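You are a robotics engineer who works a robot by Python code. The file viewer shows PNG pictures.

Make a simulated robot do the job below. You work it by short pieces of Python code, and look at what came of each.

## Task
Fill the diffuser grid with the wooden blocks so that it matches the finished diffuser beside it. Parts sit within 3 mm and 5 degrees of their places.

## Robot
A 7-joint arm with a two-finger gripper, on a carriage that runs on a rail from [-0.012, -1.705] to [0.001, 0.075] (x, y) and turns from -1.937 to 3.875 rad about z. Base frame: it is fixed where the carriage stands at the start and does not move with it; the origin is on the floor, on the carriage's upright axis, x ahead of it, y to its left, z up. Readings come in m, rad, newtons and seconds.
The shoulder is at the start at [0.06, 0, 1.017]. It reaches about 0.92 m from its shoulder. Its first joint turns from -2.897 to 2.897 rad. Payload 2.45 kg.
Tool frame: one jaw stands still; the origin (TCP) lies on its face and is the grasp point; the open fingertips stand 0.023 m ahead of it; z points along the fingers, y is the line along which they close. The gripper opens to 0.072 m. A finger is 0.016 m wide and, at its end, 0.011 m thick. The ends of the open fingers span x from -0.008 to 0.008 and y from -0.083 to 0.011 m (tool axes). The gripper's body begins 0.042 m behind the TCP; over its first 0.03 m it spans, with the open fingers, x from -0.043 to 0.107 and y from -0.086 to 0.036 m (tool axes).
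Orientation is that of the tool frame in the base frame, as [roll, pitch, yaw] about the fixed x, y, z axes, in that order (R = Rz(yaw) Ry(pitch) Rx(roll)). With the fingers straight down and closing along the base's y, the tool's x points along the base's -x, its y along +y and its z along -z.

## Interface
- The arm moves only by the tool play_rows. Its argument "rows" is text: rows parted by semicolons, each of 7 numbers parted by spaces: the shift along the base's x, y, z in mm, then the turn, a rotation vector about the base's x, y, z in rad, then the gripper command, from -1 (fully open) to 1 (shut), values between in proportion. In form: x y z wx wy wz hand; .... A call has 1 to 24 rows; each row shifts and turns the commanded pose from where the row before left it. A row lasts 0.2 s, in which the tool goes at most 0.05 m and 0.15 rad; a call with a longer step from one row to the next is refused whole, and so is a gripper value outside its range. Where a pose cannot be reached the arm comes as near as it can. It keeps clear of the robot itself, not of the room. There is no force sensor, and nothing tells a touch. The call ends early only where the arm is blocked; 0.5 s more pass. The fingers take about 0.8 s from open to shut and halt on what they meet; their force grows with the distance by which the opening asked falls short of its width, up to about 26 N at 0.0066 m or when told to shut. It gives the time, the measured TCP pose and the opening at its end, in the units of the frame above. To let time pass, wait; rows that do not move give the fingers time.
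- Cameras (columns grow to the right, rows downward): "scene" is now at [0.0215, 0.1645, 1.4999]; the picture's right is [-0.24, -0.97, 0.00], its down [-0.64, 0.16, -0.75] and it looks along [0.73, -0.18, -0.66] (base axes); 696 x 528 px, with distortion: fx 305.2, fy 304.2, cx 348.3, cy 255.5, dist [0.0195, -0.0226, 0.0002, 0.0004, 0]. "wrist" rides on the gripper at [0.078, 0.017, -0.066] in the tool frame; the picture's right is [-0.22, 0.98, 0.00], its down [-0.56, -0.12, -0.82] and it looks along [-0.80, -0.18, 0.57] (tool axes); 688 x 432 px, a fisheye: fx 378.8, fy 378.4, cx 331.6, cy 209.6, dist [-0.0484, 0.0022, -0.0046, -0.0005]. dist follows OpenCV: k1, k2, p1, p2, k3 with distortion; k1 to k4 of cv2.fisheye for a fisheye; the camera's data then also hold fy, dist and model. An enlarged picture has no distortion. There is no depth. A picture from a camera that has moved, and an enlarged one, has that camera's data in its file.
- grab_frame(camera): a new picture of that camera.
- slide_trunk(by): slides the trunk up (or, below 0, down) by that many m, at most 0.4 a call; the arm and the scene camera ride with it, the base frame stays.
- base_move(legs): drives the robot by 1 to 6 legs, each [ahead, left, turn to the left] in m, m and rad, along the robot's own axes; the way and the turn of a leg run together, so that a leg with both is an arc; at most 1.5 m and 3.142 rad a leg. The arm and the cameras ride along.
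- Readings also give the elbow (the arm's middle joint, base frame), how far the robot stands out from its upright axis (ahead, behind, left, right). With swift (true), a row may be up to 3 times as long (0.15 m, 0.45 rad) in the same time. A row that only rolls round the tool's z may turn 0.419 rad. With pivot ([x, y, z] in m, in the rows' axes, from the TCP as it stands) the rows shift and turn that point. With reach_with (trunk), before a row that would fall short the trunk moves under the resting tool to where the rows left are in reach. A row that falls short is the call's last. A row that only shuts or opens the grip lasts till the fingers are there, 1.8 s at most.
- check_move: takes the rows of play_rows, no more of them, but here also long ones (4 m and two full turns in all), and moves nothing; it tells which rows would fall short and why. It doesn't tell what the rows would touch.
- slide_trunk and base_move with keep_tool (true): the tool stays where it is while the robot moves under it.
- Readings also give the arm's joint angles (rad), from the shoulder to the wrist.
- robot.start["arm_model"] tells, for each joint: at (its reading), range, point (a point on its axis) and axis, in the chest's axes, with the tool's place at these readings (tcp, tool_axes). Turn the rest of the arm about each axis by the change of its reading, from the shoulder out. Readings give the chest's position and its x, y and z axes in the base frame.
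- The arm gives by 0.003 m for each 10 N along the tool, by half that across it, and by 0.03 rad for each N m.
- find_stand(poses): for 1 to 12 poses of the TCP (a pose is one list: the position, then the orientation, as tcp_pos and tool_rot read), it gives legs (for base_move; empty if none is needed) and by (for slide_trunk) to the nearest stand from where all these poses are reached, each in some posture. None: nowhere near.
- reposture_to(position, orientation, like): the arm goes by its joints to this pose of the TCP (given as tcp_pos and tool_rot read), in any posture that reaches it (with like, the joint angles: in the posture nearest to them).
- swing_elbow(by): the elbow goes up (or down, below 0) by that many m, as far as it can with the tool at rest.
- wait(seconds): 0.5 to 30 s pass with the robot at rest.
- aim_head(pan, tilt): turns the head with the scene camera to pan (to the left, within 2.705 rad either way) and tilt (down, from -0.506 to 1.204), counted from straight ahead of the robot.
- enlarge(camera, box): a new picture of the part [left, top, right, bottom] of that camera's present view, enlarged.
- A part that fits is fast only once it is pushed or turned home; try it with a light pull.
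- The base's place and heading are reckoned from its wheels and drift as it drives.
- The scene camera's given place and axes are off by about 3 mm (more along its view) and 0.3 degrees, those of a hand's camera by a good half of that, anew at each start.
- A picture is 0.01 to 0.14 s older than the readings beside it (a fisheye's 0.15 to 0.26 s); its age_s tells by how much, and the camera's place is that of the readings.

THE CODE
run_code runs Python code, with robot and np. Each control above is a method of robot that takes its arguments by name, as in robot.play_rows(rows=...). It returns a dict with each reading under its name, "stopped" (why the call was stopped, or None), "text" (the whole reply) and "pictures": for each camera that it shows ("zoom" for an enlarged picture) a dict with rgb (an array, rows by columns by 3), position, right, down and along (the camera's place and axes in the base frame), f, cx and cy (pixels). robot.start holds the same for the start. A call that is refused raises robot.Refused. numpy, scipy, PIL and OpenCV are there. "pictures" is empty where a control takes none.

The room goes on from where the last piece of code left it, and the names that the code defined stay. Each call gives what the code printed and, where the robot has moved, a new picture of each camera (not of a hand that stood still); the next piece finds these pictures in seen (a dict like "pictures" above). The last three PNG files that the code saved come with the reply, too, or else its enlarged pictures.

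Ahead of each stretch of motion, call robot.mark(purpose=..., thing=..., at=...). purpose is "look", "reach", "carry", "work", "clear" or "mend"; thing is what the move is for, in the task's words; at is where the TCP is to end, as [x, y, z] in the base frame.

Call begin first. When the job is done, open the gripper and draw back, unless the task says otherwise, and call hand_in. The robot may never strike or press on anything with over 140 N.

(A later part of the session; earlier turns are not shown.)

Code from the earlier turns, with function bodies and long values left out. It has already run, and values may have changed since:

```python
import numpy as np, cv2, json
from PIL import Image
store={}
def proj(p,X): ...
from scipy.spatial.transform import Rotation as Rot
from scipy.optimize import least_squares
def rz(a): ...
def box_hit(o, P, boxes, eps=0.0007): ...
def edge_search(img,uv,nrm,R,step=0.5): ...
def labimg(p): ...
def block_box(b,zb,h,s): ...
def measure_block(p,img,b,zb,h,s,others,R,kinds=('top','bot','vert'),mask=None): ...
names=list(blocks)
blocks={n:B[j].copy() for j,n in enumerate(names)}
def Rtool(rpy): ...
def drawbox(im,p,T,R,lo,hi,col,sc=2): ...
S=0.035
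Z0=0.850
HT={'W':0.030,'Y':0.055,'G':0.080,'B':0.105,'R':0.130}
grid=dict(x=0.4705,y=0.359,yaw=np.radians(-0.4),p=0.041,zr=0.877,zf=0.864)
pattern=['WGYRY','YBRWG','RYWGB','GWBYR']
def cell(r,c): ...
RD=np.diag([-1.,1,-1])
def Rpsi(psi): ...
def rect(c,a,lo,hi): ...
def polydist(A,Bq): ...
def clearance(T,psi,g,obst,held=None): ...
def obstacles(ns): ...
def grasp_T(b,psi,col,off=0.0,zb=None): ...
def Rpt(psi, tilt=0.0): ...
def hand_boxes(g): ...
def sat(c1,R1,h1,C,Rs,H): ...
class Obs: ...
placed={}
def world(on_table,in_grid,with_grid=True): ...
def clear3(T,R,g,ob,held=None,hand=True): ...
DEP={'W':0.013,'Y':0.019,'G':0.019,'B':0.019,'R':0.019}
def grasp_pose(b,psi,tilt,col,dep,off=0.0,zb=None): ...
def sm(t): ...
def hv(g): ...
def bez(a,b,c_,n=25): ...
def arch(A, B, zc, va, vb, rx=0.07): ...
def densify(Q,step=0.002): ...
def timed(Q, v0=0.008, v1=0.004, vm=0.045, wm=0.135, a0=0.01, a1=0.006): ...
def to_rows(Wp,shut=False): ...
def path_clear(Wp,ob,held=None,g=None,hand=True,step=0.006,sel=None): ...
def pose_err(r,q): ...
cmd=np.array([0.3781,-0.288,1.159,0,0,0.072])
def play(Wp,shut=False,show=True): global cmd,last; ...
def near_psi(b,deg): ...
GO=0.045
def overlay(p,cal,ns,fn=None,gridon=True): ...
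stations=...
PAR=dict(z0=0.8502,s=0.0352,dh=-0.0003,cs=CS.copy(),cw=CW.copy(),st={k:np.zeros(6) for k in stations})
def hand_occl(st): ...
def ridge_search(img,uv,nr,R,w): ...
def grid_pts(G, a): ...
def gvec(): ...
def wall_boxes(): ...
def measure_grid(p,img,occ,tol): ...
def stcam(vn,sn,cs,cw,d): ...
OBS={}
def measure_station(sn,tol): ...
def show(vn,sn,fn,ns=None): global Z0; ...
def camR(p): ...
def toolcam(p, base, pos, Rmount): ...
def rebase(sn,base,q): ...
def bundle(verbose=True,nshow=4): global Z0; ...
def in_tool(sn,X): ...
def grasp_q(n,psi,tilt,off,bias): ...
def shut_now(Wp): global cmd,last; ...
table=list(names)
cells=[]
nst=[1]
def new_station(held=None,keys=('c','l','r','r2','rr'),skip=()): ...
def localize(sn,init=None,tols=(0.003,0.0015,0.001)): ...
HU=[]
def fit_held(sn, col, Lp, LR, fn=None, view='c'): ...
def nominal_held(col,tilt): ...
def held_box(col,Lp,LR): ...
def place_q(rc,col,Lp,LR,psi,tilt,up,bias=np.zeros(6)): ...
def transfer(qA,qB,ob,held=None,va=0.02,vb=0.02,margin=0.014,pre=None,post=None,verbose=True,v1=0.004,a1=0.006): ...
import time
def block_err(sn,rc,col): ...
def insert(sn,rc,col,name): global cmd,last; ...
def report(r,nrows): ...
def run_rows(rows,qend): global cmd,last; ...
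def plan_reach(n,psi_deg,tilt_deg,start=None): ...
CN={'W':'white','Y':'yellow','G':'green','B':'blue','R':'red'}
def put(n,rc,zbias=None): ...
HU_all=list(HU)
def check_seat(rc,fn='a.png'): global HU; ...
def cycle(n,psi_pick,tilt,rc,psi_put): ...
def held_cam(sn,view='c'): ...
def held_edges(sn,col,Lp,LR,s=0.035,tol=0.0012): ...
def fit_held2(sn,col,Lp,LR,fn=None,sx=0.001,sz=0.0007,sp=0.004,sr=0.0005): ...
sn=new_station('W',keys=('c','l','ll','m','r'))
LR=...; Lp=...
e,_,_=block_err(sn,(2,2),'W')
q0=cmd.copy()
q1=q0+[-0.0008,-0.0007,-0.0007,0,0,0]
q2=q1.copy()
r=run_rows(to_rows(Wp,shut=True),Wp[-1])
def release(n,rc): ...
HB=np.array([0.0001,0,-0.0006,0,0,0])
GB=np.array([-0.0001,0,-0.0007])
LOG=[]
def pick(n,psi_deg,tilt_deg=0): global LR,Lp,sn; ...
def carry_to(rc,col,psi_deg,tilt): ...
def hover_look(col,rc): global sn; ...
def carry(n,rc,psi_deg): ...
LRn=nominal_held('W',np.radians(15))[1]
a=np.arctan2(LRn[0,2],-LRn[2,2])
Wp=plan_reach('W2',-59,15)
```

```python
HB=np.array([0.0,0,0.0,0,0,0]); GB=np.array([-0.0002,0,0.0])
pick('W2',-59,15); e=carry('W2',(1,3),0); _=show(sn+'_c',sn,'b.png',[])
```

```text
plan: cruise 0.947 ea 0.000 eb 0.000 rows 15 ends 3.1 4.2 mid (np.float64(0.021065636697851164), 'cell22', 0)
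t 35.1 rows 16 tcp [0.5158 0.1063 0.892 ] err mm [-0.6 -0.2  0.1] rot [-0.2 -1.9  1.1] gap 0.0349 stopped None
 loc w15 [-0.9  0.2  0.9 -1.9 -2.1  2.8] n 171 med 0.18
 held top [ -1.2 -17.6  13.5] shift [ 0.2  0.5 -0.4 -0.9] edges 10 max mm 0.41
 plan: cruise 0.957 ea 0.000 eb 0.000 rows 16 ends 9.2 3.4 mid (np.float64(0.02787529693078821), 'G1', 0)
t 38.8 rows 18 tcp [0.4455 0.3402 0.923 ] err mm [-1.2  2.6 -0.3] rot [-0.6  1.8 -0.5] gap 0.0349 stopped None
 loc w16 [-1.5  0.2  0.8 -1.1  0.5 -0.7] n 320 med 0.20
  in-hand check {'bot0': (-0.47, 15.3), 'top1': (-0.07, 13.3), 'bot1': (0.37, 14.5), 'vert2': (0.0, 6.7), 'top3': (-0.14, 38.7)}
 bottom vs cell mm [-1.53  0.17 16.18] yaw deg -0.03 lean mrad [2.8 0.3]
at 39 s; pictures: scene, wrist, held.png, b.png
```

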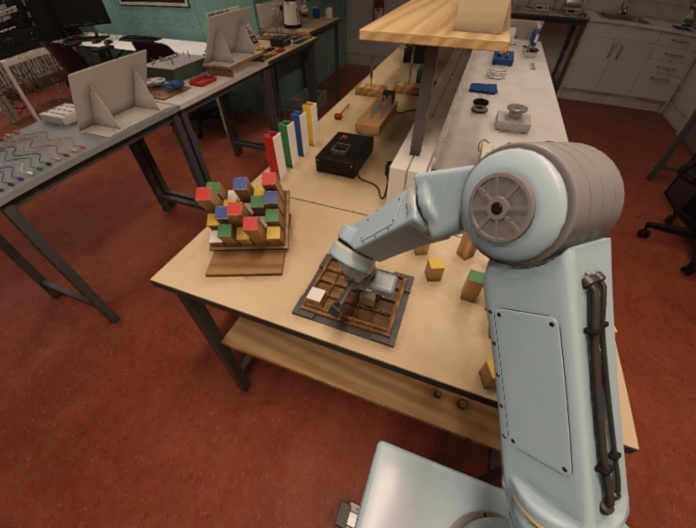

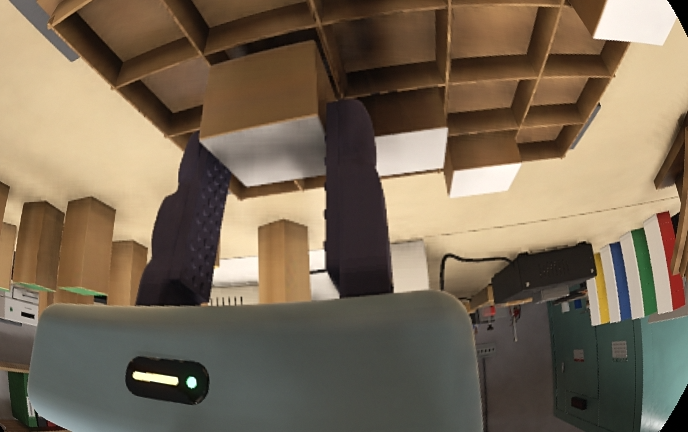

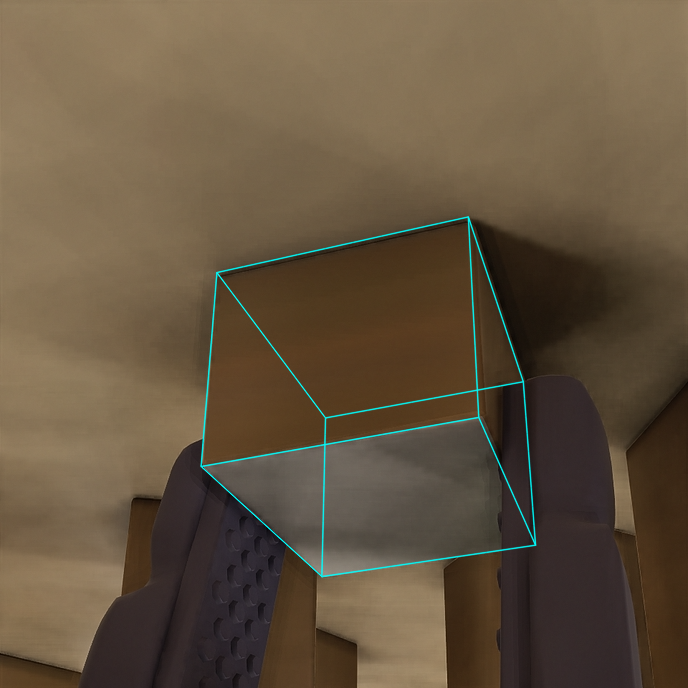

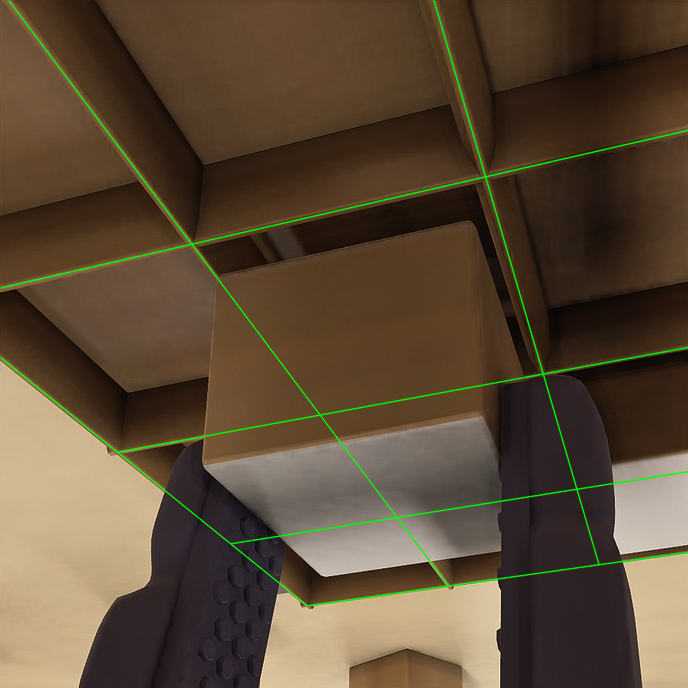

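```python
def put(n,rc):
    col=n[0]; e,yaw,lean=block_err(sn,rc,col); wall=grid['zr']-grid['zf']
    for it in range(3):
        assert np.abs(e[:2]).max()<0.004 and abs(yaw)<0.02 and wall<e[2]<0.022
        if np.abs(e[:2]).max()<=0.0010: break
        q0=cmd.copy(); q1=q0.copy(); q1[:2]-=0.7*e[:2]; q1[2]-=max(0,min(0.002,e[2]-wall-0.0022))
        run_rows(to_rows(np.array([q0,q1,q1,q1]),shut=True),q1); e,yaw,lean=hover_look(col,rc)
    else: assert np.abs(e[:2]).max()<=0.0012
    hd=PAR['st'][sn].copy()
    q0=cmd.copy(); q1=q0.copy(); q1[:2]-=0.5*e[:2]; q1[2]-=0.0012; q2=q1.copy(); q2[2]=q0[2]-(e[2]-0.5*hd[2])+0.0001
    d=q1[2]-q2[2]; Wp=np.array([q0,q1]+[q1-[0,0,d*f,0,0,0] for f in(0.2,0.48,0.8,1.0)])
    r=robot.play_rows(rows='; '.join(to_rows(Wp,shut=True)))
    globals()['last']=r; globals()['cmd']=Wp[-1].copy(); report(r,5)
    assert pose_err(r,cmd)[0][2]<2.8
    release(n,rc); s_=sn; check_seat(rc); LOG.append((n,rc,e.copy(),hd,PAR['st']['w%d'%nst[0]].copy()))
put('W2',(1,3))
```

```text
bottom vs cell mm [-1.53  0.17 16.18] yaw deg -0.03 lean mrad [2.8 0.3]
t 39.6 rows 3 tcp [0.4469 0.3373 0.9198] err mm [-0.9 -0.2 -1.5] rot [-0.6  1.8 -0.5] gap 0.0349 stopped None
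 loc w17 [-1.4  0.3  0.1 -1.3  0.8 -0.1] n 315 med 0.18
  in-hand check {'bot0': (-0.47, 15.7), 'top1': (-0.07, 13.9), 'bot1': (0.36, 16.4), 'vert2': (0.01, 7.0), 'top3': (-0.15, 38.5)}
 bottom vs cell mm [-0.35  0.09 13.5 ] yaw deg 0.01 lean mrad [3.1 0.4]
t 40.8 rows 5 tcp [0.4467 0.3374 0.9074] err mm [-1.3 -0.  -0.6] rot [-1.5  2.8  0.3] gap 0.0349 stopped None
t 41.4 rows 1 tcp [0.4466 0.3376 0.9075] err mm [-1.4  0.2 -0.5] rot [-1.5  0.8  0.3] gap 0.0448 stopped None
 loc w18 [-0.8 -0.2  0.1 -0.8  1.1  0.7] n 348 med 0.18
 held top [ -1.1 -17.2  13.7] shift [-0.6 -0.  -0.3 -0.2 -0.   0.6] n 25 med 0.07
 seated: top off mm [ 0.5 -0.   0.4] yaw deg -0.0
at 41 s; pictures: scene, wrist, a.png
```

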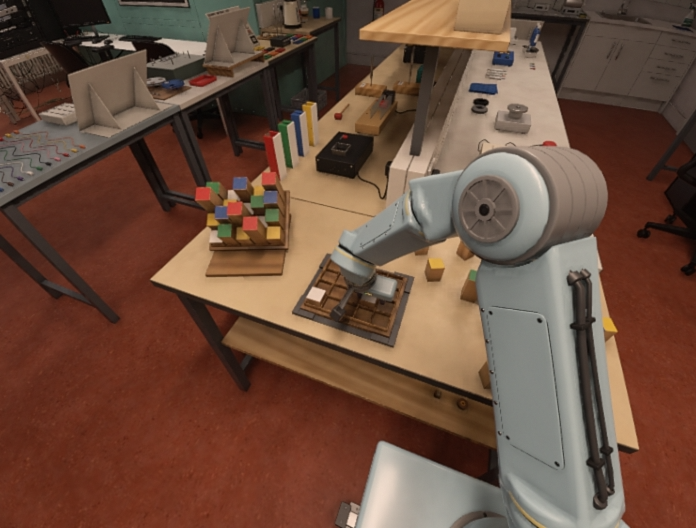

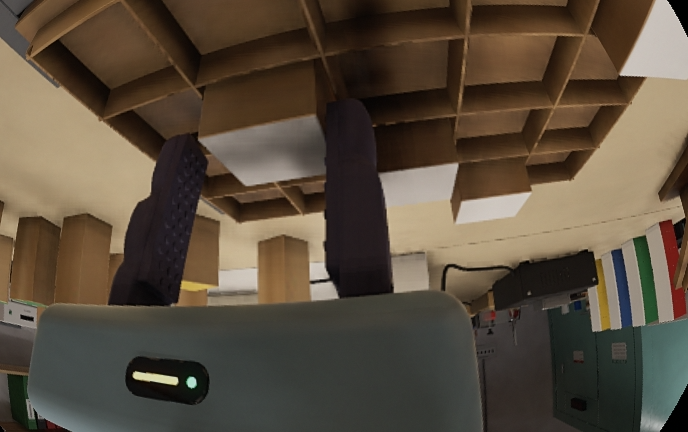

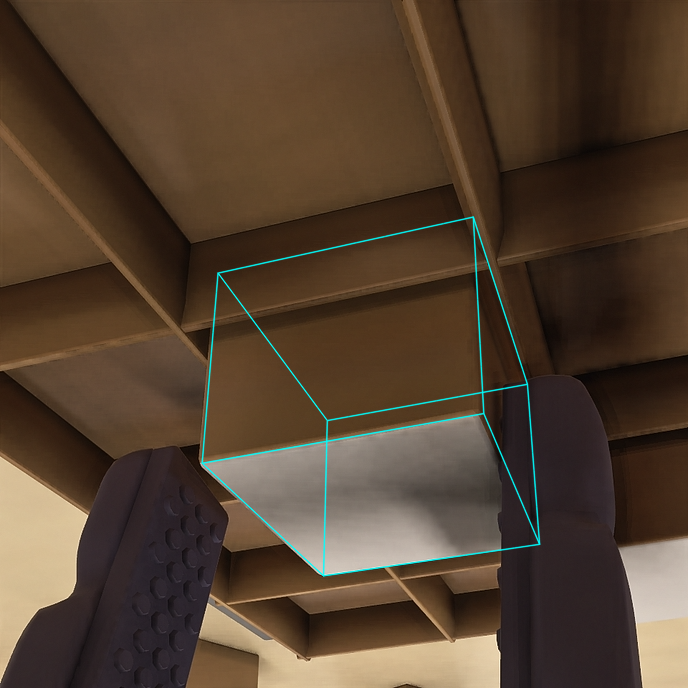

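```python
cname=lambda rc:'%s_%d%d'%(pattern[rc[0]][rc[1]],*rc)
allrc=[(r_,c_) for r_ in range(4) for c_ in range(5)]
for rc in allrc: blocks[cname(rc)]=np.r_[cell(*rc),grid['yaw']]
N40=names+[cname(rc) for rc in allrc]
def measure_station(sn,tol):
    st=stations[sn]; out=[]
    for vn in st['views']:
        p=stcam(vn,sn,PAR['cs'],PAR['cw'],PAR['st'][sn]); img=labimg(store[vn]); rows=[]
        zb={m:PAR['z0'] for m in st['table']}; zb.update({cname(rc):grid['zf'] for rc in st['cells']})
        bx={m:block_box(blocks[m],z_,HT[m[0]],S) for m,z_ in zb.items()}
        ex=hand_occl(st); wb_=wall_boxes()
        for n in zb:
            dep=(bx[n][0]-p['position'])@p['along']
            if dep<0.04: continue
            uv=proj(p,bx[n][0])[0]; rad=p['f']*0.09/dep
            if uv[0]<-rad or uv[0]>700+rad or uv[1]<-rad or uv[1]>700+rad: continue
            R=max(3,min(tol,0.002 if '_' in n else 1)*p['f']/dep)
            for U,uv,nr,kind in measure_block(p,img,blocks[n],zb[n],HT[n[0]]+PAR['dh'],PAR['s'],[b for m,b in bx.items() if m!=n]+ex+(wb_ if '_' in n else []),R,kinds=('top','vert') if '_' in n else ('top','bot','vert')):
                rows.append((N40.index(n),HT[n[0]],*U,*uv,*nr,(1 if kind=='top' else 0.6)*dep/p['f']))
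        out.append((vn,np.array(rows).reshape(-1,10),measure_grid(p,img,list(bx.values())+ex,tol)))
    OBS[sn]=out
def obs_res(sn,B,z0,s,dh,G,cs,cw,d):
    out=[]; wt=1/0.0004 if stations[sn]['cam']=='s' else 1/0.0003
    for vn,a,gq in OBS[sn]:
        if not len(a) and not len(gq): continue
        p=stcam(vn,sn,cs,cw,d)
        if len(a):
            j=a[:,0].astype(int); ca,sa=np.cos(B[j,2]),np.sin(B[j,2])
            P=np.stack([B[j,0]+s*(ca*a[:,2]-sa*a[:,3]),B[j,1]+s*(sa*a[:,2]+ca*a[:,3]),np.where(j<20,z0,G[5])+(a[:,1]+dh)*a[:,4]],1)
            out.append(((proj(p,P)-a[:,5:7])*a[:,7:9]).sum(1)*a[:,9]*wt)
        if len(gq): out.append(((proj(p,grid_pts(G,gq))-gq[:,5:7])*gq[:,7:9]).sum(1)*gq[:,9]*wt)
    return np.concatenate(out) if out else np.zeros(0)
def Ball(): return np.array([blocks[n] for n in N40])
def localize(sn,init=None,tols=(0.003,0.0015,0.001)):
    PAR['st'][sn]=np.zeros(6) if init is None else np.array(init,float); B=Ball(); G=gvec()
    for tol in tols:
        measure_station(sn,tol)
        f=lambda d:np.r_[2*d[:3]/0.002,2*d[3:]/0.004,obs_res(sn,B,PAR['z0'],PAR['s'],PAR['dh'],G,PAR['cs'],PAR['cw'],d)]
        so=least_squares(f,PAR['st'][sn],loss='cauchy',x_scale=0.001); PAR['st'][sn]=so.x
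    print(' loc',sn,np.round(so.x*1000,1),'n blocks %d grid %d'%(sum(len(a) for _,a,g in OBS[sn]),sum(len(g) for _,a,g in OBS[sn])),'med %.2f'%np.median(np.abs(so.fun)))
    return so.x
def bundle(verbose=True,nshow=4,free_cw=False):
    sns=list(OBS); x0=np.r_[Ball().ravel(),PAR['z0'],PAR['s'],PAR['dh'],gvec(),PAR['cs'],PAR['cw'],np.concatenate([PAR['st'][k] for k in sns])]
    def st_res(x,i): return obs_res(sns[i],x[:120].reshape(40,3),*x[120:123],x[123:130],x[130:136],x[136:142],x[142+6*i:148+6*i])
    sig=np.r_[np.full(60,1.0),np.tile([.001,.001,.02],20),np.full(10,1.0),[.004,.004,.006],[.005]*3,[1e-6]*6,np.concatenate([[.0003]*3+[.0007]*3 if stations[k]['cam']=='s' else [.0008]*3+[.003]*3 for k in sns])]
    mu=np.r_[x0[:60],np.concatenate([np.r_[cell(*rc),grid['yaw']] for rc in allrc]),x0[120:130],np.zeros(6),PAR['cw'],np.zeros(6*len(sns))]
    sig[126]=0.00005; mu[126]=0.041
    x=x0.copy(); PW=2.0
    for it in range(3):
        H=np.diag((PW/sig)**2); g=(PW/sig)**2*(x-mu); meds=[]
        for i in range(len(sns)):
            r0=st_res(x,i)
            if not len(r0): continue
            js=sorted({int(j) for _,a,_ in OBS[sns[i]] for j in a[:,0]})
            idx=[3*j+k for j in js for k in range(3)]+list(range(120,130))+(list(range(130,136)) if stations[sns[i]]['cam']=='s' else [])+list(range(142+6*i,148+6*i))
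            J=np.zeros((len(r0),len(idx)))
            for k,ix in enumerate(idx):
                xx=x.copy(); xx[ix]+=1e-5; J[:,k]=(st_res(xx,i)-r0)/1e-5
            w=1/(1+r0**2)
            H[np.ix_(idx,idx)]+=J.T@(J*w[:,None]); g[idx]+=J.T@(w*r0); meds.append((sns[i],len(r0),round(float(np.median(np.abs(r0))),2)))
        x-=np.linalg.solve(H,g)
    for j,n in enumerate(N40): blocks[n]=x[3*j:3*j+3].copy()
    PAR['z0'],PAR['s'],PAR['dh']=x[120:123]
    global Z0; Z0=PAR['z0']
    for k,v in zip(('x','y','yaw','p','zr','zf','t'),x[123:130]): grid[k]=float(v)
    PAR['cs']=x[130:136].copy()
    for i,k in enumerate(sns): PAR['st'][k]=x[142+6*i:148+6*i].copy()
    if verbose:
        print(meds[-nshow:]); print('z0 s dh',x[120:123],'grid',x[123:130])
        for k in sns[-nshow:]: print('  st',k,np.round(PAR['st'][k]*1000,1))
        print({cname(rc):(np.round((blocks[cname(rc)][:2]-cell(*rc))*1000,1).tolist(),round(float(np.degrees(blocks[cname(rc)][2]-grid['yaw'])),1)) for rc in cells})
def check_seat(rc,fn='a.png'):
    global HU
    prev=PAR['st'][sn].copy(); prev[2]=0
    cells.remove(rc); s2=new_station(None,keys=('c','l','ll','m','r')); cells.append(rc)
    col=pattern[rc[0]][rc[1]]; stations[s2]['held']=col; localize(s2,prev); stations[s2]['held']=None
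    st=stations[s2]; d=PAR['st'][s2]; R=Rot.from_rotvec(d[3:]).as_matrix()@st['R']; T=st['T']+d[:3]
    Rb=rz(grid['yaw']); top=np.r_[cell(*rc),grid['zf']+HT[col]+PAR['dh']]
    HU=[h for h in HU_all if h[0]=='top']
    try: L,LRr=fit_held(s2,col,R.T@(top-T),R.T@Rb,fn=fn)
    finally: HU=HU_all
    A=R@LRr; off=T+R@L-top; yw=np.arctan2(A[1,0],A[0,0])
    print(' seated: top off mm',np.round(off*1000,1),'yaw deg %.1f'%np.degrees(yw-grid['yaw']))
    blocks[cname(rc)]=np.r_[cell(*rc)+off[:2],yw]; st['cells']=list(cells); measure_station(s2,0.001)
    assert abs(off[2])<0.002 and np.abs(off[:2]).max()<0.0025
for k in OBS:
    if stations[k]['cells']: measure_station(k,0.0012)
t_=time.time(); bundle(nshow=5); print(time.time()-t_)
def options(n,rest,tilts=(0,10,15,20),deps=None):
    ob=world(rest,[]); print(n)
    for tilt in tilts:
        out=[]
        for k in(-2,-1,0,1,2):
            psi=blocks[n][2]+k*np.pi/2
            if abs(psi)>np.radians(135): continue
            cc=min([clear3(*grasp_pose(blocks[n],psi,np.radians(tilt),n[0],DEP[n[0]],o),0.045,ob) for o in(0,0.004)],key=lambda t:t[0])
            out.append('%5.0f: %5.1f %s/%d'%(np.degrees(psi),cc[0]*1000,cc[1],cc[2]))
        print('   t',tilt,' | '.join(out))
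DEP['Y']=0.017
o_=['Y5','Y1','Y3','Y2','Y4']
for i,n in enumerate(o_): options(n,[m for m in table if m not in o_[:i+1]],(0,10,15))
```

```text
[('w14', 349, 0.22), ('w15', 164, 0.17), ('w16', 398, 0.2), ('w17', 392, 0.21), ('w18', 478, 0.17)]
z0 s dh [ 0.8504  0.0354 -0.0005] grid [ 0.4721  0.3609 -0.0059  0.041   0.877   0.8652  0.004 ]
  st w14 [-0.3 -0.1  0.3  0.6 -0.3  0.9]
  st w15 [-0.6  0.2  0.7 -1.9 -2.1  2.3]
  st w16 [-1.2  0.3  0.6 -1.2  0.8 -1. ]
  st w17 [-1.1  0.3 -0.1 -1.3  1.  -0.3]
  st w18 [-0.5 -0.2 -0.1 -0.8  1.1  0.5]
{'W_00': ([0.8, -0.2], -0.2), 'W_31': ([0.1, -0.4], -0.0), 'W_22': ([0.7, -0.4], -0.2), 'W_13': ([0.9, -0.7], -0.0)}
3.9855988025665283
Y5
   t 0   -68:  48.0 Y2/4 |    22:  34.4 G4/4 |   112:  23.0 G4/4
   t 10   -68:  63.3 Y2/1 |    22:  36.4 G4/4 |   112:   4.8 G4/4
   t 15   -68:  63.8 Y2/1 |    22:  41.4 G4/4 |   112:  -4.8 G4/4
Y1
   t 0   -67:  23.0 G1/4 |    23:  23.0 G1/4 |   113:  -2.0 B2/4
   t 10   -67:  24.6 B1/4 |    23:   9.9 G1/4 |   113: -15.1 B2/4
   t 15   -67:  24.0 B1/5 |    23:   3.7 G1/4 |   113: -15.1 B2/4
Y3
   t 0  -131:  -3.4 R2/4 |   -41:  -2.0 B3/4 |    49:  -2.0 B3/4
   t 10  -131: -17.0 R2/5 |   -41:   6.0 B3/4 |    49: -14.4 B3/4
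   t 15  -131: -27.9 R2/5 |   -41:  10.4 B3/4 |    49: -19.9 B3/4
Y2
   t 0   -87:  11.9 G2/1 |     3:  23.0 G2/4 |    93:   5.9 G2/3
   t 10   -87:  11.9 G2/1 |     3:  13.1 G4/4 |    93:   4.8 G3/4
   t 15   -87:  11.9 G2/1 |     3:   8.4 G4/4 |    93:  -4.8 G3/4
Y4
   t 0   -78:  -2.0 B3/4 |    12:  -2.0 B3/4 |   102:   7.0 B3/4
   t 10   -78: -15.5 B3/4 |    12:  -7.5 B3/4 |   102:  17.4 B3/4
   t 15   -78: -21.6 B3/4 |    12:  -7.5 B3/4 |   102:  23.0 B3/4
at 41 s; pictures: none, as the robot has not moved
```

```python
HB=np.array([-0.0002,0,0.0,0,0,0])
def cycle(n,psi_pick,tilt,rc,psi_put):
    print('==',n,rc); pick(n,psi_pick,tilt); carry(n,rc,psi_put); put(n,rc)
cycle('Y5',22,0,(1,0),0)
```

```text
== Y5 (1, 0)
 plan: cruise 0.953 ea 0.000 eb 0.000 rows 14 ends 2.9 3.9 mid (np.float64(0.018987378078251693), 'Y5', 2)
t 45.3 rows 15 tcp [0.3565 0.0463 0.9105] err mm [-0.2  0.4 -0.9] rot [ 1.3 -1.6 -1.6] gap 0.0346 stopped None
 loc w19 [-0.3  0.1  0.4  0.9 -1.  -2.2] n blocks 148 grid 89 med 0.33
 held top [ -0.2 -17.6   6.7] shift [-0.1  0.2 -1.1 -0.9] edges 10 max mm 0.27
 plan: cruise 0.991 ea 0.000 eb 0.000 rows 18 ends 35.1 3.5 mid (np.float64(0.02402770553058722), 'cell00', 6)
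t 49.4 rows 20 tcp [0.4517 0.4632 0.9414] err mm [-0.6  2.6 -0.8] rot [2.6 3.  1.3] gap 0.0346 stopped None
 loc w20 [-0.2  0.8 -0.5  1.2  4.9  0.4] n blocks 261 grid 182 med 0.22
  in-hand check {'bot0': (-0.47, 24.4), 'top1': (-0.49, 10.6), 'bot1': (0.56, 0.6), 'vert2': (-0.06, 13.2), 'top3': (-0.07, 18.3)}
 bottom vs cell mm [-0.26  0.91 14.72] yaw deg 0.02 lean mrad [ 5.  -2.1]
 bottom vs cell mm [-0.26  0.91 14.72] yaw deg 0.02 lean mrad [ 5.  -2.1]
t 50.7 rows 5 tcp [0.4528 0.4619 0.9263] err mm [ 0.4  1.7 -1. ] rot [2.6 3.  1.3] gap 0.0346 stopped None
t 51.3 rows 1 tcp [0.4526 0.462  0.926 ] err mm [ 0.2  1.8 -1.3] rot [2.6 1.  1.3] gap 0.0448 stopped None
 loc w21 [ 0.   0.8 -0.9  0.1  2.4  0.8] n blocks 242 grid 149 med 0.24
 held top [  0.4 -17.4   6.1] shift [  0.2   0.6  -0.5  -0.   -1.7 -30. ] n 27 med 0.33
 seated: top off mm [-0.2  0.6  0.5] yaw deg 1.7
at 51 s; pictures: scene, wrist, held.png, a.png
```

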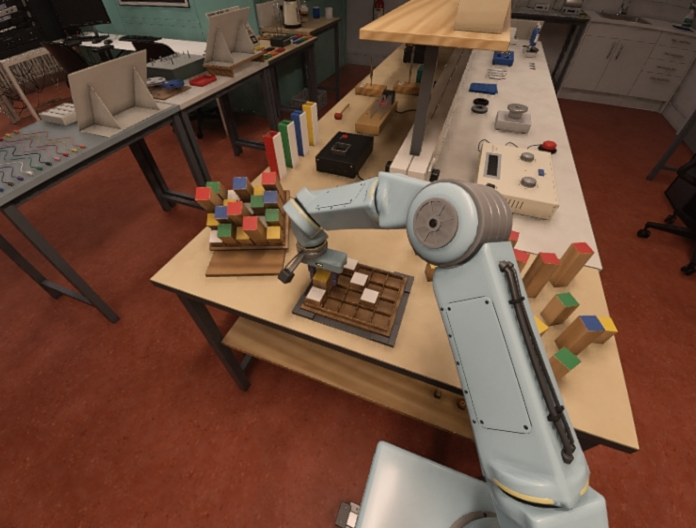

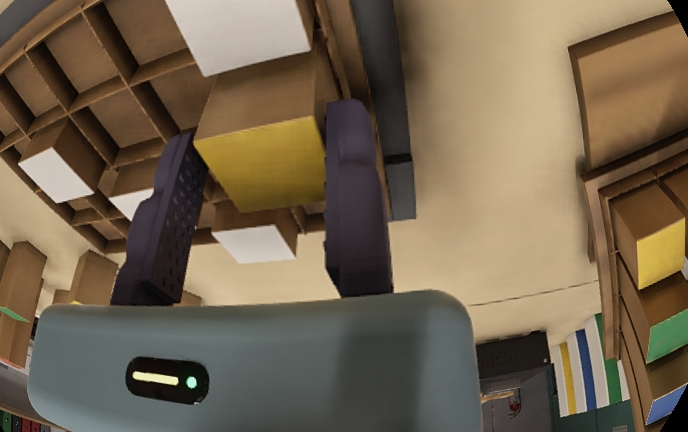

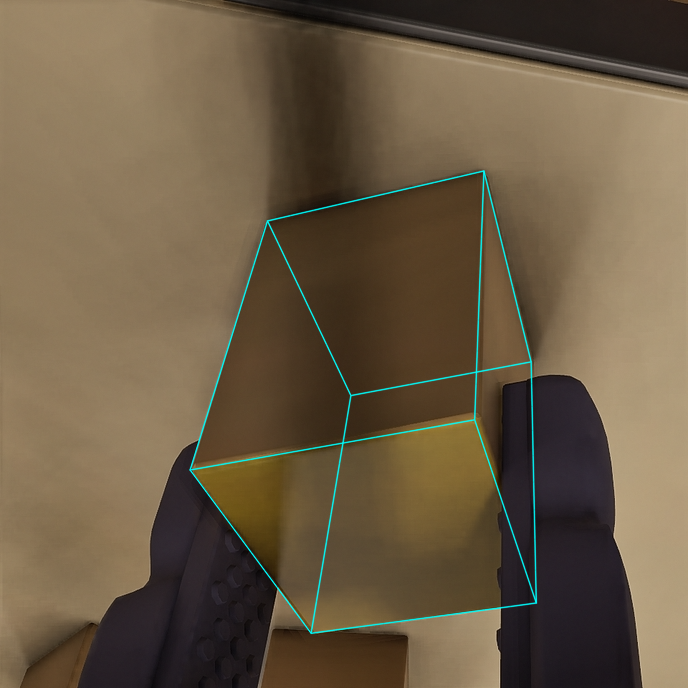

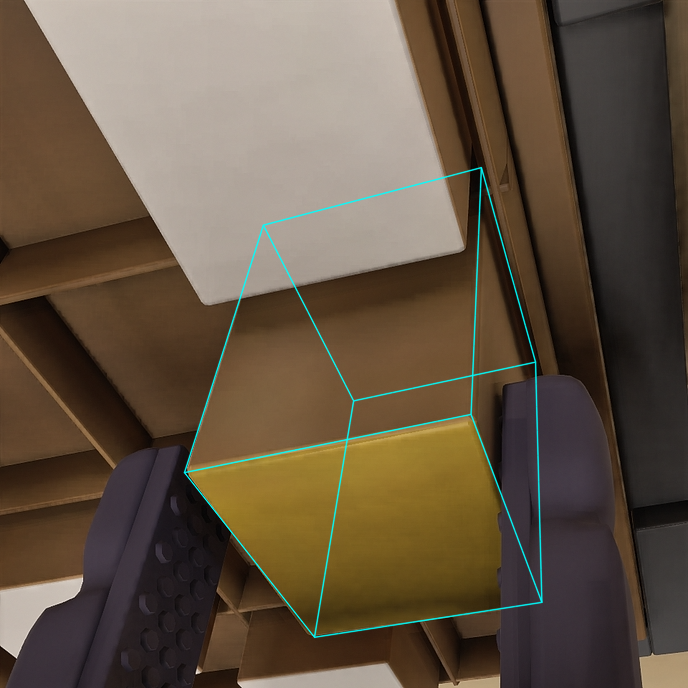

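```python
blocks['Y_10'][2]=grid['yaw']
_cs=check_seat
def check_seat(rc,fn='a.png'):
    _cs(rc,fn); blocks[cname(rc)][2]=grid['yaw']; measure_station('w%d'%nst[0],0.001)
cycle('Y1',23,0,(3,3),0)
```

```text
== Y1 (3, 3)
 plan: cruise 0.970 ea 0.000 eb 0.000 rows 14 ends 2.6 3.9 mid (np.float64(0.019459682971546138), 'cell10', 0)
t 55.5 rows 15 tcp [0.5985 0.2034 0.9106] err mm [-0.  -0.6 -0.8] rot [2.9 2.3 4.8] gap 0.0348 stopped None
 loc w22 [-0.9 -0.  -0.4  0.6  0.1  3.8] n blocks 41 grid 15 med 0.22
 held top [ -0.6 -17.6   6. ] shift [-0.6  0.  -0.5 -1.5] edges 10 max mm 0.43
 plan: cruise 0.976 ea 0.000 eb 0.000 rows 11 ends 23.0 3.5 mid (np.float64(0.025205449311809368), 'cell22', 6)
t 58.2 rows 13 tcp [0.5325 0.3387 0.9404] err mm [-0.6  1.6 -1.1] rot [ 1.6 -5.   1.3] gap 0.0348 stopped None
 loc w23 [-1.1  0.8 -1.3 -0.2 -3.7  0.9] n blocks 184 grid 107 med 0.21
  in-hand check {'bot0': (-0.39, 15.2), 'top1': (-0.05, 11.8), 'bot1': (0.17, 8.3), 'vert2': (-0.01, 10.9), 'top3': (-0.08, 31.2)}
 bottom vs cell mm [-0.63  0.79 13.97] yaw deg 0.05 lean mrad [-4.2 -1.3]
 bottom vs cell mm [-0.63  0.79 13.97] yaw deg 0.05 lean mrad [-4.2 -1.3]
t 59.6 rows 5 tcp [0.5325 0.3369 0.9274] err mm [-0.9  0.2  0.4] rot [-0.6 -5.   1.3] gap 0.0348 stopped None
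t 60.1 rows 1 tcp [0.5322 0.337  0.9274] err mm [-1.2  0.3  0.4] rot [ 1.6 -5.   1.3] gap 0.0450 stopped None
 loc w24 [-1.   1.  -0.3 -0.8 -4.3  1.2] n blocks 163 grid 105 med 0.17
 held top [ -1.1 -18.2   7. ] shift [ 0.   0.   0.   0.2  0.  -0.6] n 26 med 0.08
 seated: top off mm [-0.  0. -0.] yaw deg 0.0
at 60 s; pictures: scene, wrist, held.png, a.png
```

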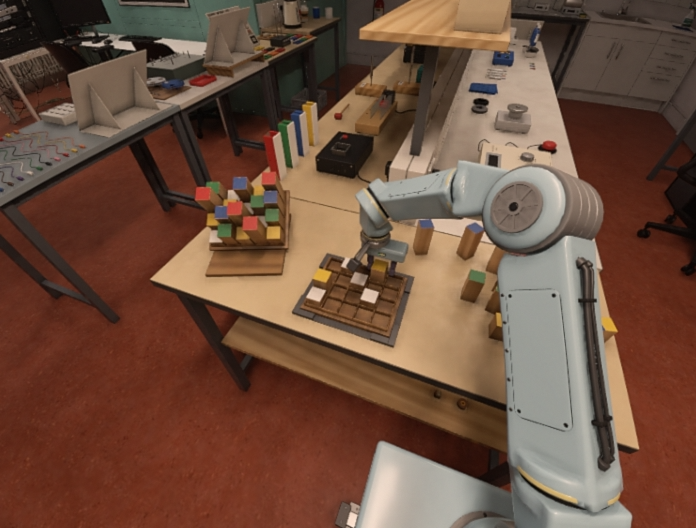

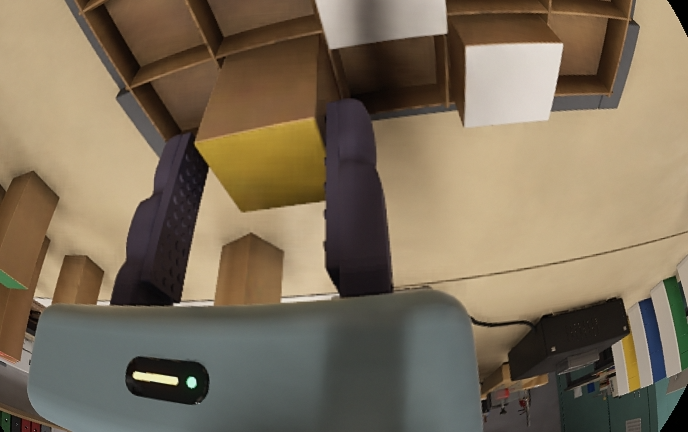

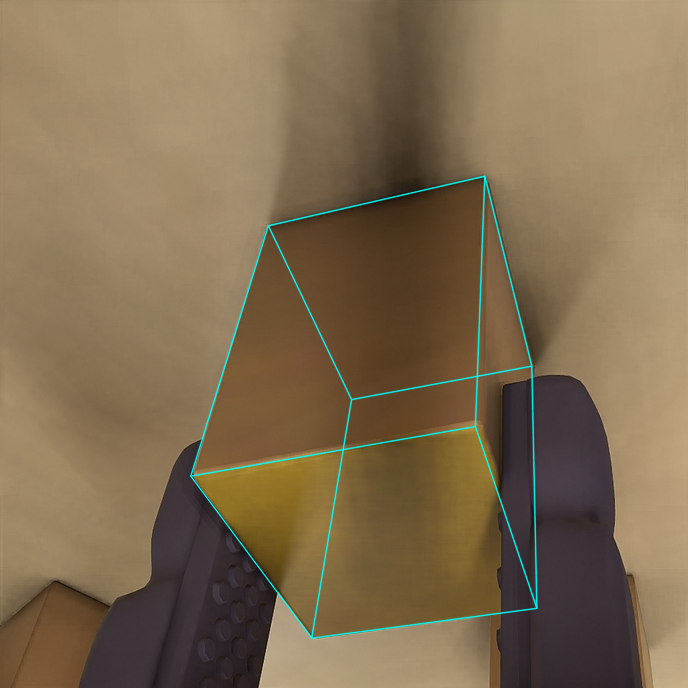

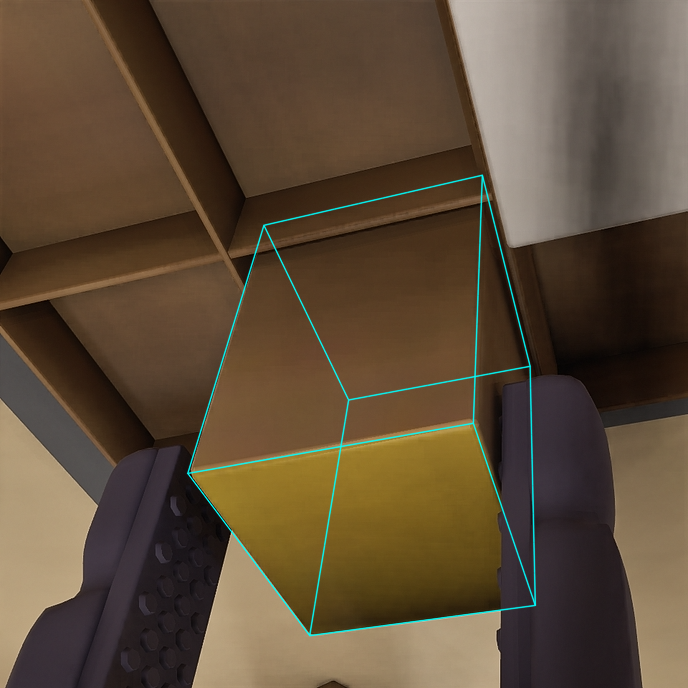

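```python
HB=np.array([-0.0005,0.0005,-0.0003,0,0,0]); GB=np.array([-0.0004,0,0.0])
cycle('Y3',-41,15,(0,2),0)
```

```text
== Y3 (0, 2)
 plan: cruise 0.970 ea 0.000 eb 0.015 rows 16 ends 2.6 4.3 mid (np.float64(0.014756331917259766), 'G2', 0)
t 64.3 rows 17 tcp [ 0.5031 -0.028   0.911 ] err mm [-2.2  1.1 -1.7] rot [ 3.1 -1.7  1.7] gap 0.0348 stopped None
 loc w25 [-1.2  0.4 -0.8  2.  -0.7  1.9] n blocks 223 grid 0 med 0.20
 held top [ -2.7 -17.6   7.7] shift [ 0.1  0.2 -0.9  0.2] edges 7 max mm 0.28
 plan: cruise 0.995 ea 0.050 eb 0.000 rows 18 ends 10.4 3.8 mid (np.float64(0.019403200619311525), 'Y2', 6)
t 68.4 rows 20 tcp [0.4052 0.3773 0.9436] err mm [-1.3 -1.1  1.1] rot [-0.6  1.8  1.1] gap 0.0348 stopped None
 loc w26 [-1.6 -1.1  1.  -0.6  1.9  1.4] n blocks 382 grid 136 med 0.30
  in-hand check {'bot0': (-0.42, 11.9), 'top1': (-0.13, 6.6), 'bot1': (0.28, 23.5), 'vert2': (-0.02, 18.5), 'top3': (-0.03, 30.1)}
 bottom vs cell mm [-1.21 -1.67 16.58] yaw deg 0.08 lean mrad [0.2 0.8]
 bottom vs cell mm [-1.21 -1.67 16.58] yaw deg 0.08 lean mrad [0.2 0.8]
t 69.1 rows 3 tcp [0.4062 0.379  0.9403] err mm [-1.2 -0.6 -0.2] rot [-0.6  1.8  0.1] gap 0.0348 stopped None
 loc w27 [-1.5 -0.4  0.7 -0.4  2.1  0.7] n blocks 394 grid 142 med 0.29
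  in-hand check {'bot0': (-0.41, 13.9), 'top1': (-0.13, 6.7), 'bot1': (0.29, 24.0), 'vert2': (-0.01, 17.8), 'top3': (-0.03, 31.0)}
 bottom vs cell mm [-0.28  0.22 14.21] yaw deg 0.04 lean mrad [0.4 0.6]
t 70.4 rows 5 tcp [0.4067 0.3792 0.9261] err mm [-0.8 -0.3 -0.6] rot [1.6 3.8 0.7] gap 0.0348 stopped None
t 71.4 rows 1 tcp [0.4068 0.3792 0.9258] err mm [-0.7 -0.3 -0.9] rot [-0.6  3.8  0.1] gap 0.0447 stopped None
 loc w28 [-0.7 -0.1  0.5 -0.8  2.9  2.1] n blocks 292 grid 127 med 0.35
 held top [ -2.7 -18.1   8.3] shift [-0.9 -0.   0.1  0.1  0.4 -0.2] n 26 med 0.06
 seated: top off mm [ 0.9 -0.   0.2] yaw deg 0.0
at 71 s; pictures: scene, wrist, held.png, a.png
```

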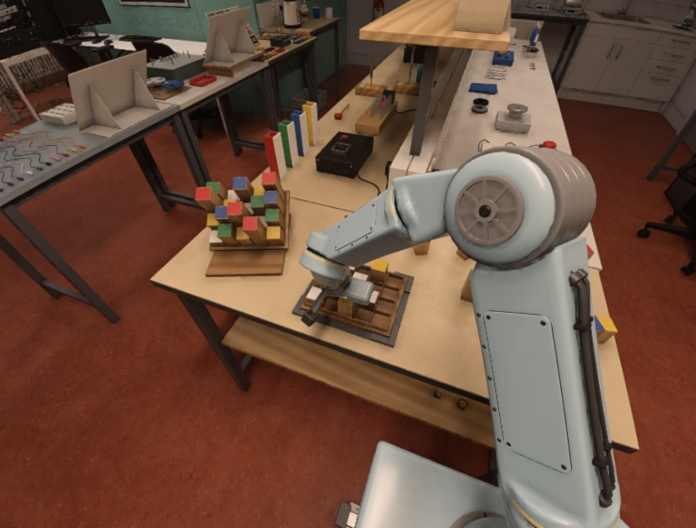

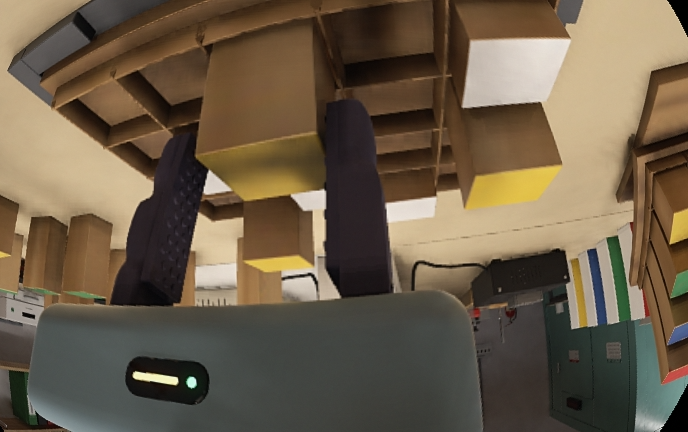

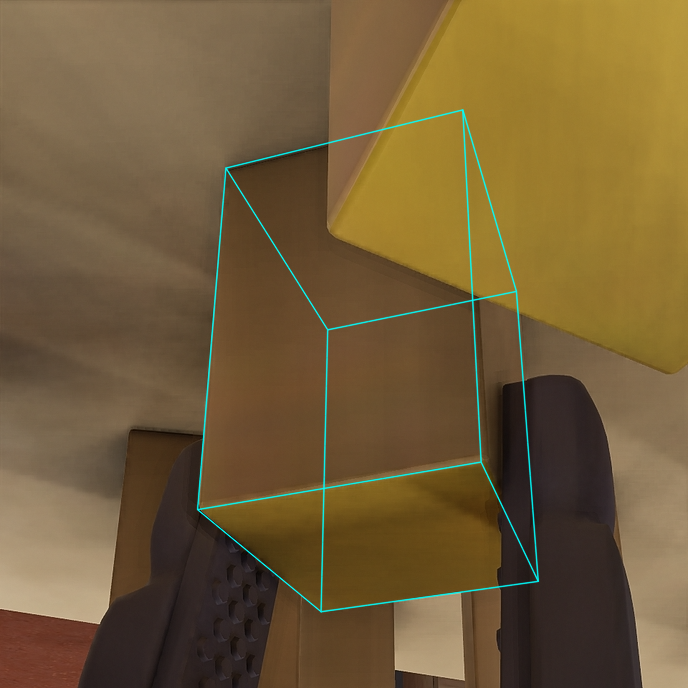

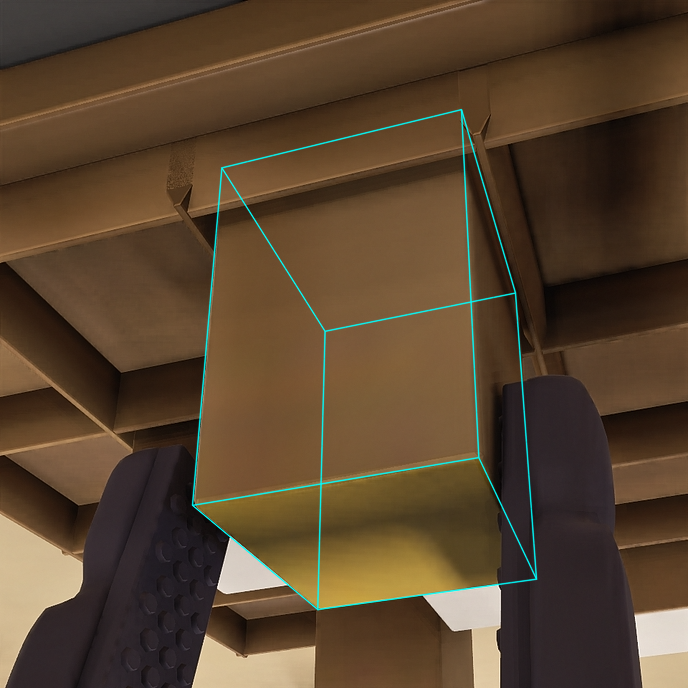

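```python
HB=np.array([-0.0005,0.0002,0.0,0,0,0]); GB=np.array([-0.0005,0,-0.0001])
ET=np.array([-0.0002,0,0])
def put(n,rc):
    col=n[0]; e,yaw,lean=block_err(sn,rc,col); e=e-ET; wall=grid['zr']-grid['zf']
    for it in range(3):
        assert np.abs(e[:2]).max()<0.004 and abs(yaw)<0.02 and wall<e[2]<0.022
        if np.abs(e[:2]).max()<=0.0010: break
        q0=cmd.copy(); q1=q0.copy(); q1[:2]-=0.7*e[:2]; q1[2]-=max(0,min(0.002,e[2]-wall-0.0022))
        run_rows(to_rows(np.array([q0,q1,q1,q1]),shut=True),q1); e,yaw,lean=hover_look(col,rc); e=e-ET
    else: assert np.abs(e[:2]).max()<=0.0012
    hd=PAR['st'][sn].copy()
    q0=cmd.copy(); q1=q0.copy(); q1[:2]-=0.55*e[:2]; q1[2]-=0.0012; q2=q1.copy(); q2[2]=q0[2]-(e[2]-0.5*hd[2])+0.0001
    d=q1[2]-q2[2]; Wp=np.array([q0,q1]+[q1-[0,0,d*f,0,0,0] for f in(0.2,0.48,0.8,1.0)])
    r=run_rows(to_rows(Wp,shut=True),Wp[-1])
    assert pose_err(r,cmd)[0][2]<2.8
    release(n,rc); check_seat(rc); LOG.append((n,rc,e.copy(),hd,PAR['st']['w%d'%nst[0]].copy()))
cycle('Y2',3,0,(2,1),0)
```

```text
== Y2 (2, 1)
 plan: cruise 0.970 ea 0.000 eb 0.000 rows 15 ends 3.7 4.0 mid (np.float64(0.01802914392850358), 'cell02', 0)
t 75.4 rows 16 tcp [0.48   0.0375 0.9101] err mm [-2.3  0.8 -1.4] rot [-0.7  2.   1.4] gap 0.0350 stopped None
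 loc w29 [-2.1  0.4 -0.2 -0.3  0.4  1.6] n blocks 145 grid 0 med 0.17
 held top [ -1.2 -17.6   6.1] shift [ 0.4  0.2  0.3 -1.6] edges 10 max mm 0.28
 plan: cruise 1.006 ea 0.000 eb 0.000 rows 17 ends 23.1 3.5 mid (np.float64(0.015035369475962696), 'cell33', 6)
t 79.3 rows 19 tcp [0.4914 0.4186 0.9402] err mm [-0.9 -0.5 -1.3] rot [-4.6  2.   3.3] gap 0.0350 stopped None
 loc w30 [-1.5  0.2 -0.5 -3.8  1.4  5. ] n blocks 277 grid 116 med 0.30
  in-hand check {'bot0': (-0.74, 26.9), 'top1': (-0.44, 10.6), 'bot1': (0.32, 8.3), 'vert2': (0.06, 15.5), 'top3': (-0.15, 27.4)}
 bottom vs cell mm [-0.98 -0.19 14.78] yaw deg 0.29 lean mrad [1.3 2.2]
 bottom vs cell mm [-0.98 -0.19 14.78] yaw deg 0.29 lean mrad [1.3 2.2]
t 80.8 rows 5 tcp [0.4917 0.4199 0.9275] err mm [-1.   0.7  0.9] rot [-2.6  2.   1.3] gap 0.0350 stopped None
t 81.3 rows 1 tcp [0.4919 0.4199 0.9274] err mm [-0.8  0.7  0.8] rot [-2.6  0.   1.3] gap 0.0447 stopped None
 loc w31 [-1.1 -0.1  0.4 -1.3  1.5  2.5] n blocks 198 grid 97 med 0.32
 held top [ -0.7 -17.8   6.3] shift [ 0.7 -0.5 -1.   0.1 -2.9 -0.8] n 28 med 0.34
 seated: top off mm [-0.7 -0.5  1. ] yaw deg 0.0
at 81 s; pictures: scene, wrist, held.png, a.png
```

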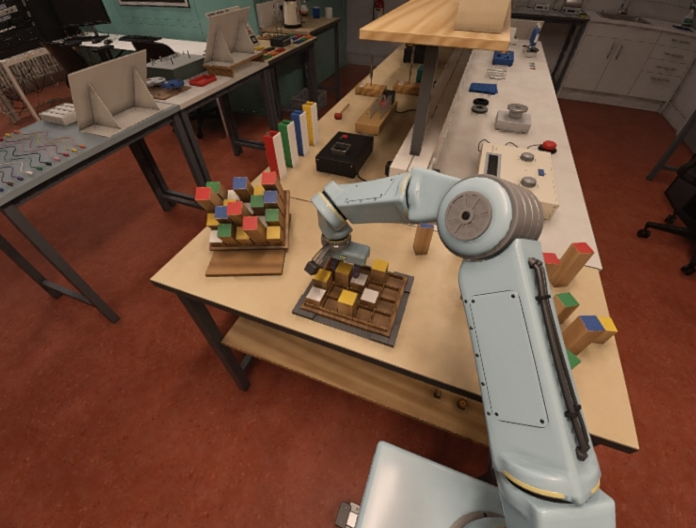

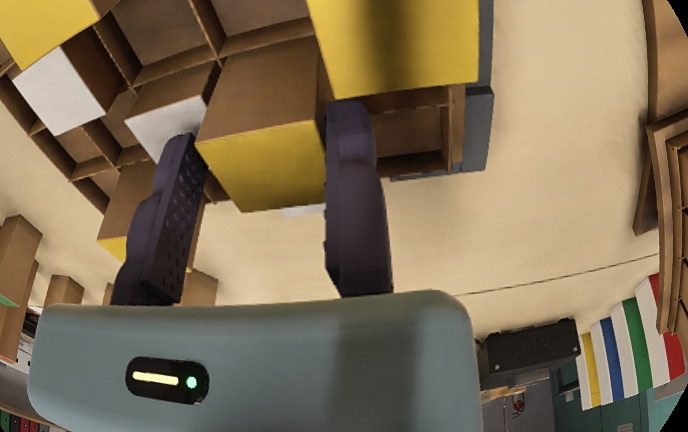

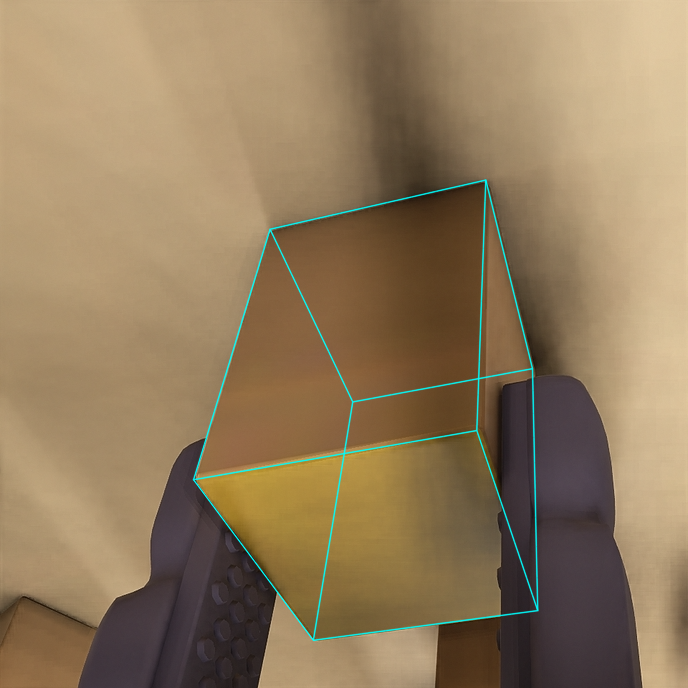

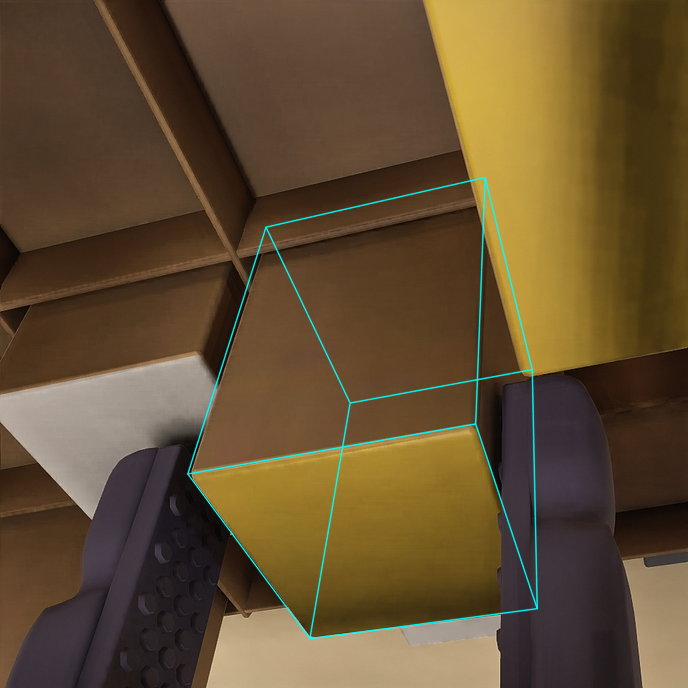

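```python
HB=np.array([-0.0009,0.0002,0.0,0,0,0]); GB=np.array([-0.0010,0.0002,-0.0001])
bundle(nshow=3)
cycle('Y4',102,0,(0,4),90)
```

```text
[('w29', 145, 0.16), ('w30', 393, 0.21), ('w31', 379, 0.25)]
z0 s dh [ 0.8504  0.0354 -0.0004] grid [ 0.4725  0.3609 -0.006   0.041   0.8771  0.8654  0.004 ]
  st w29 [-1.7  0.3 -0.1  0.   0.5  1.4]
  st w30 [-0.8 -0.2 -0.9 -4.2  0.4  4.2]
  st w31 [-0.5 -0.5  0.  -1.9  0.5  1.7]
{'W_00': ([0.7, -0.3], -0.2), 'W_31': ([0.0, -0.5], -0.1), 'W_22': ([0.6, -0.4], -0.0), 'W_13': ([0.7, -0.5], -0.0), 'Y_10': ([0.2, -0.1], 0.2), 'Y_33': ([-0.3, 0.3], 0.5), 'Y_02': ([0.8, 0.1], 0.1), 'Y_21': ([-0.1, -1.0], 0.4)}
== Y4 (0, 4)
 plan: cruise 0.999 ea 0.000 eb 0.030 rows 23 ends 3.0 3.1 mid (np.float64(0.013027931828346669), 'B3', 0)
t 87.0 rows 24 tcp [ 0.5349 -0.1921  0.9103] err mm [-0.2  0.5 -1.2] rot [-0.6 -1.8  3.1] gap 0.0346 stopped None
 loc w32 [ 0.9  1.2 -0.6  0.3 -2.1  3.9] n blocks 69 grid 0 med 0.20
 held top [  1.7 -17.6   6.3] shift [ 1.7  0.3 -5.3 -2.3] edges 10 max mm 0.56
 plan: cruise 1.044 ea 0.070 eb 0.000 rows 21 ends 7.2 3.4 mid (np.float64(0.013179782885191428), 'B3', 6)
t 91.8 rows 23 tcp [0.3916 0.2813 0.9406] err mm [-2.4  0.7 -1.3] rot [-3.   2.6  2.7] gap 0.0346 stopped None
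 loc w33 [-2.7  1.5 -0.6 -5.8  4.9 -0.5] n blocks 80 grid 123 med 0.32
  in-hand check {'bot0': (-0.57, 21.9), 'top1': (-0.02, 8.1), 'bot1': (-0.05, 21.4), 'vert2': (-0.14, 25.0), 'top3': (-0.16, 8.2)}
 bottom vs cell mm [-2.11  0.98 14.51] yaw deg -0.03 lean mrad [7.2 0.6]
 bottom vs cell mm [-2.11  0.98 14.51] yaw deg -0.03 lean mrad [7.2 0.6]
t 92.5 rows 3 tcp [0.3917 0.2811 0.9393] err mm [-3.6  1.2 -2. ] rot [-3.   2.6  2.7] gap 0.0346 stopped None
 loc w34 [-3.1  2.6 -0.6 -5.1  4.8 -0.6] n blocks 70 grid 117 med 0.31
  in-hand check {'bot0': (-0.61, 17.0), 'top1': (-0.02, 7.9), 'bot1': (-0.05, 20.6), 'vert2': (-0.14, 24.3), 'top3': (-0.17, 6.3)}
 bottom vs cell mm [-1.14  1.44 13.97] yaw deg -0.03 lean mrad [ 7.1 -0.1]
t 93.2 rows 3 tcp [0.3944 0.2794 0.9393] err mm [-1.6  0.5 -2. ] rot [-1.   2.6  2.7] gap 0.0346 stopped None
 loc w35 [-2.   2.  -0.7 -5.2  5.2 -1.2] n blocks 70 grid 121 med 0.32
  in-hand check {'bot0': (-0.61, 25.7), 'top1': (-0.02, 7.6), 'bot1': (-0.05, 20.9), 'vert2': (-0.14, 24.5), 'top3': (-0.16, 9.3)}
 bottom vs cell mm [ 0.61 -0.2  13.79] yaw deg -0.07 lean mrad [ 7.5 -0. ]
t 94.7 rows 5 tcp [0.3947 0.2804 0.925 ] err mm [-0.8  1.4 -2.2] rot [-1.   2.6  2.7] gap 0.0346 stopped None
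t 95.2 rows 1 tcp [0.3945 0.2803 0.925 ] err mm [-1.   1.3 -2.2] rot [-1.   3.6  2.7] gap 0.0446 stopped None
 loc w36 [-1.7  2.3 -0.4 -5.9  4.6 -1.4] n blocks 69 grid 92 med 0.22
 held top [  1.3 -17.9   6.6] shift [-0.6 -1.1 -0.2 -0.4  1.4  0.8] n 30 med 0.24
 seated: top off mm [1.1 0.6 0.2] yaw deg -0.0
at 95 s; pictures: scene, wrist, held.png, a.png
```

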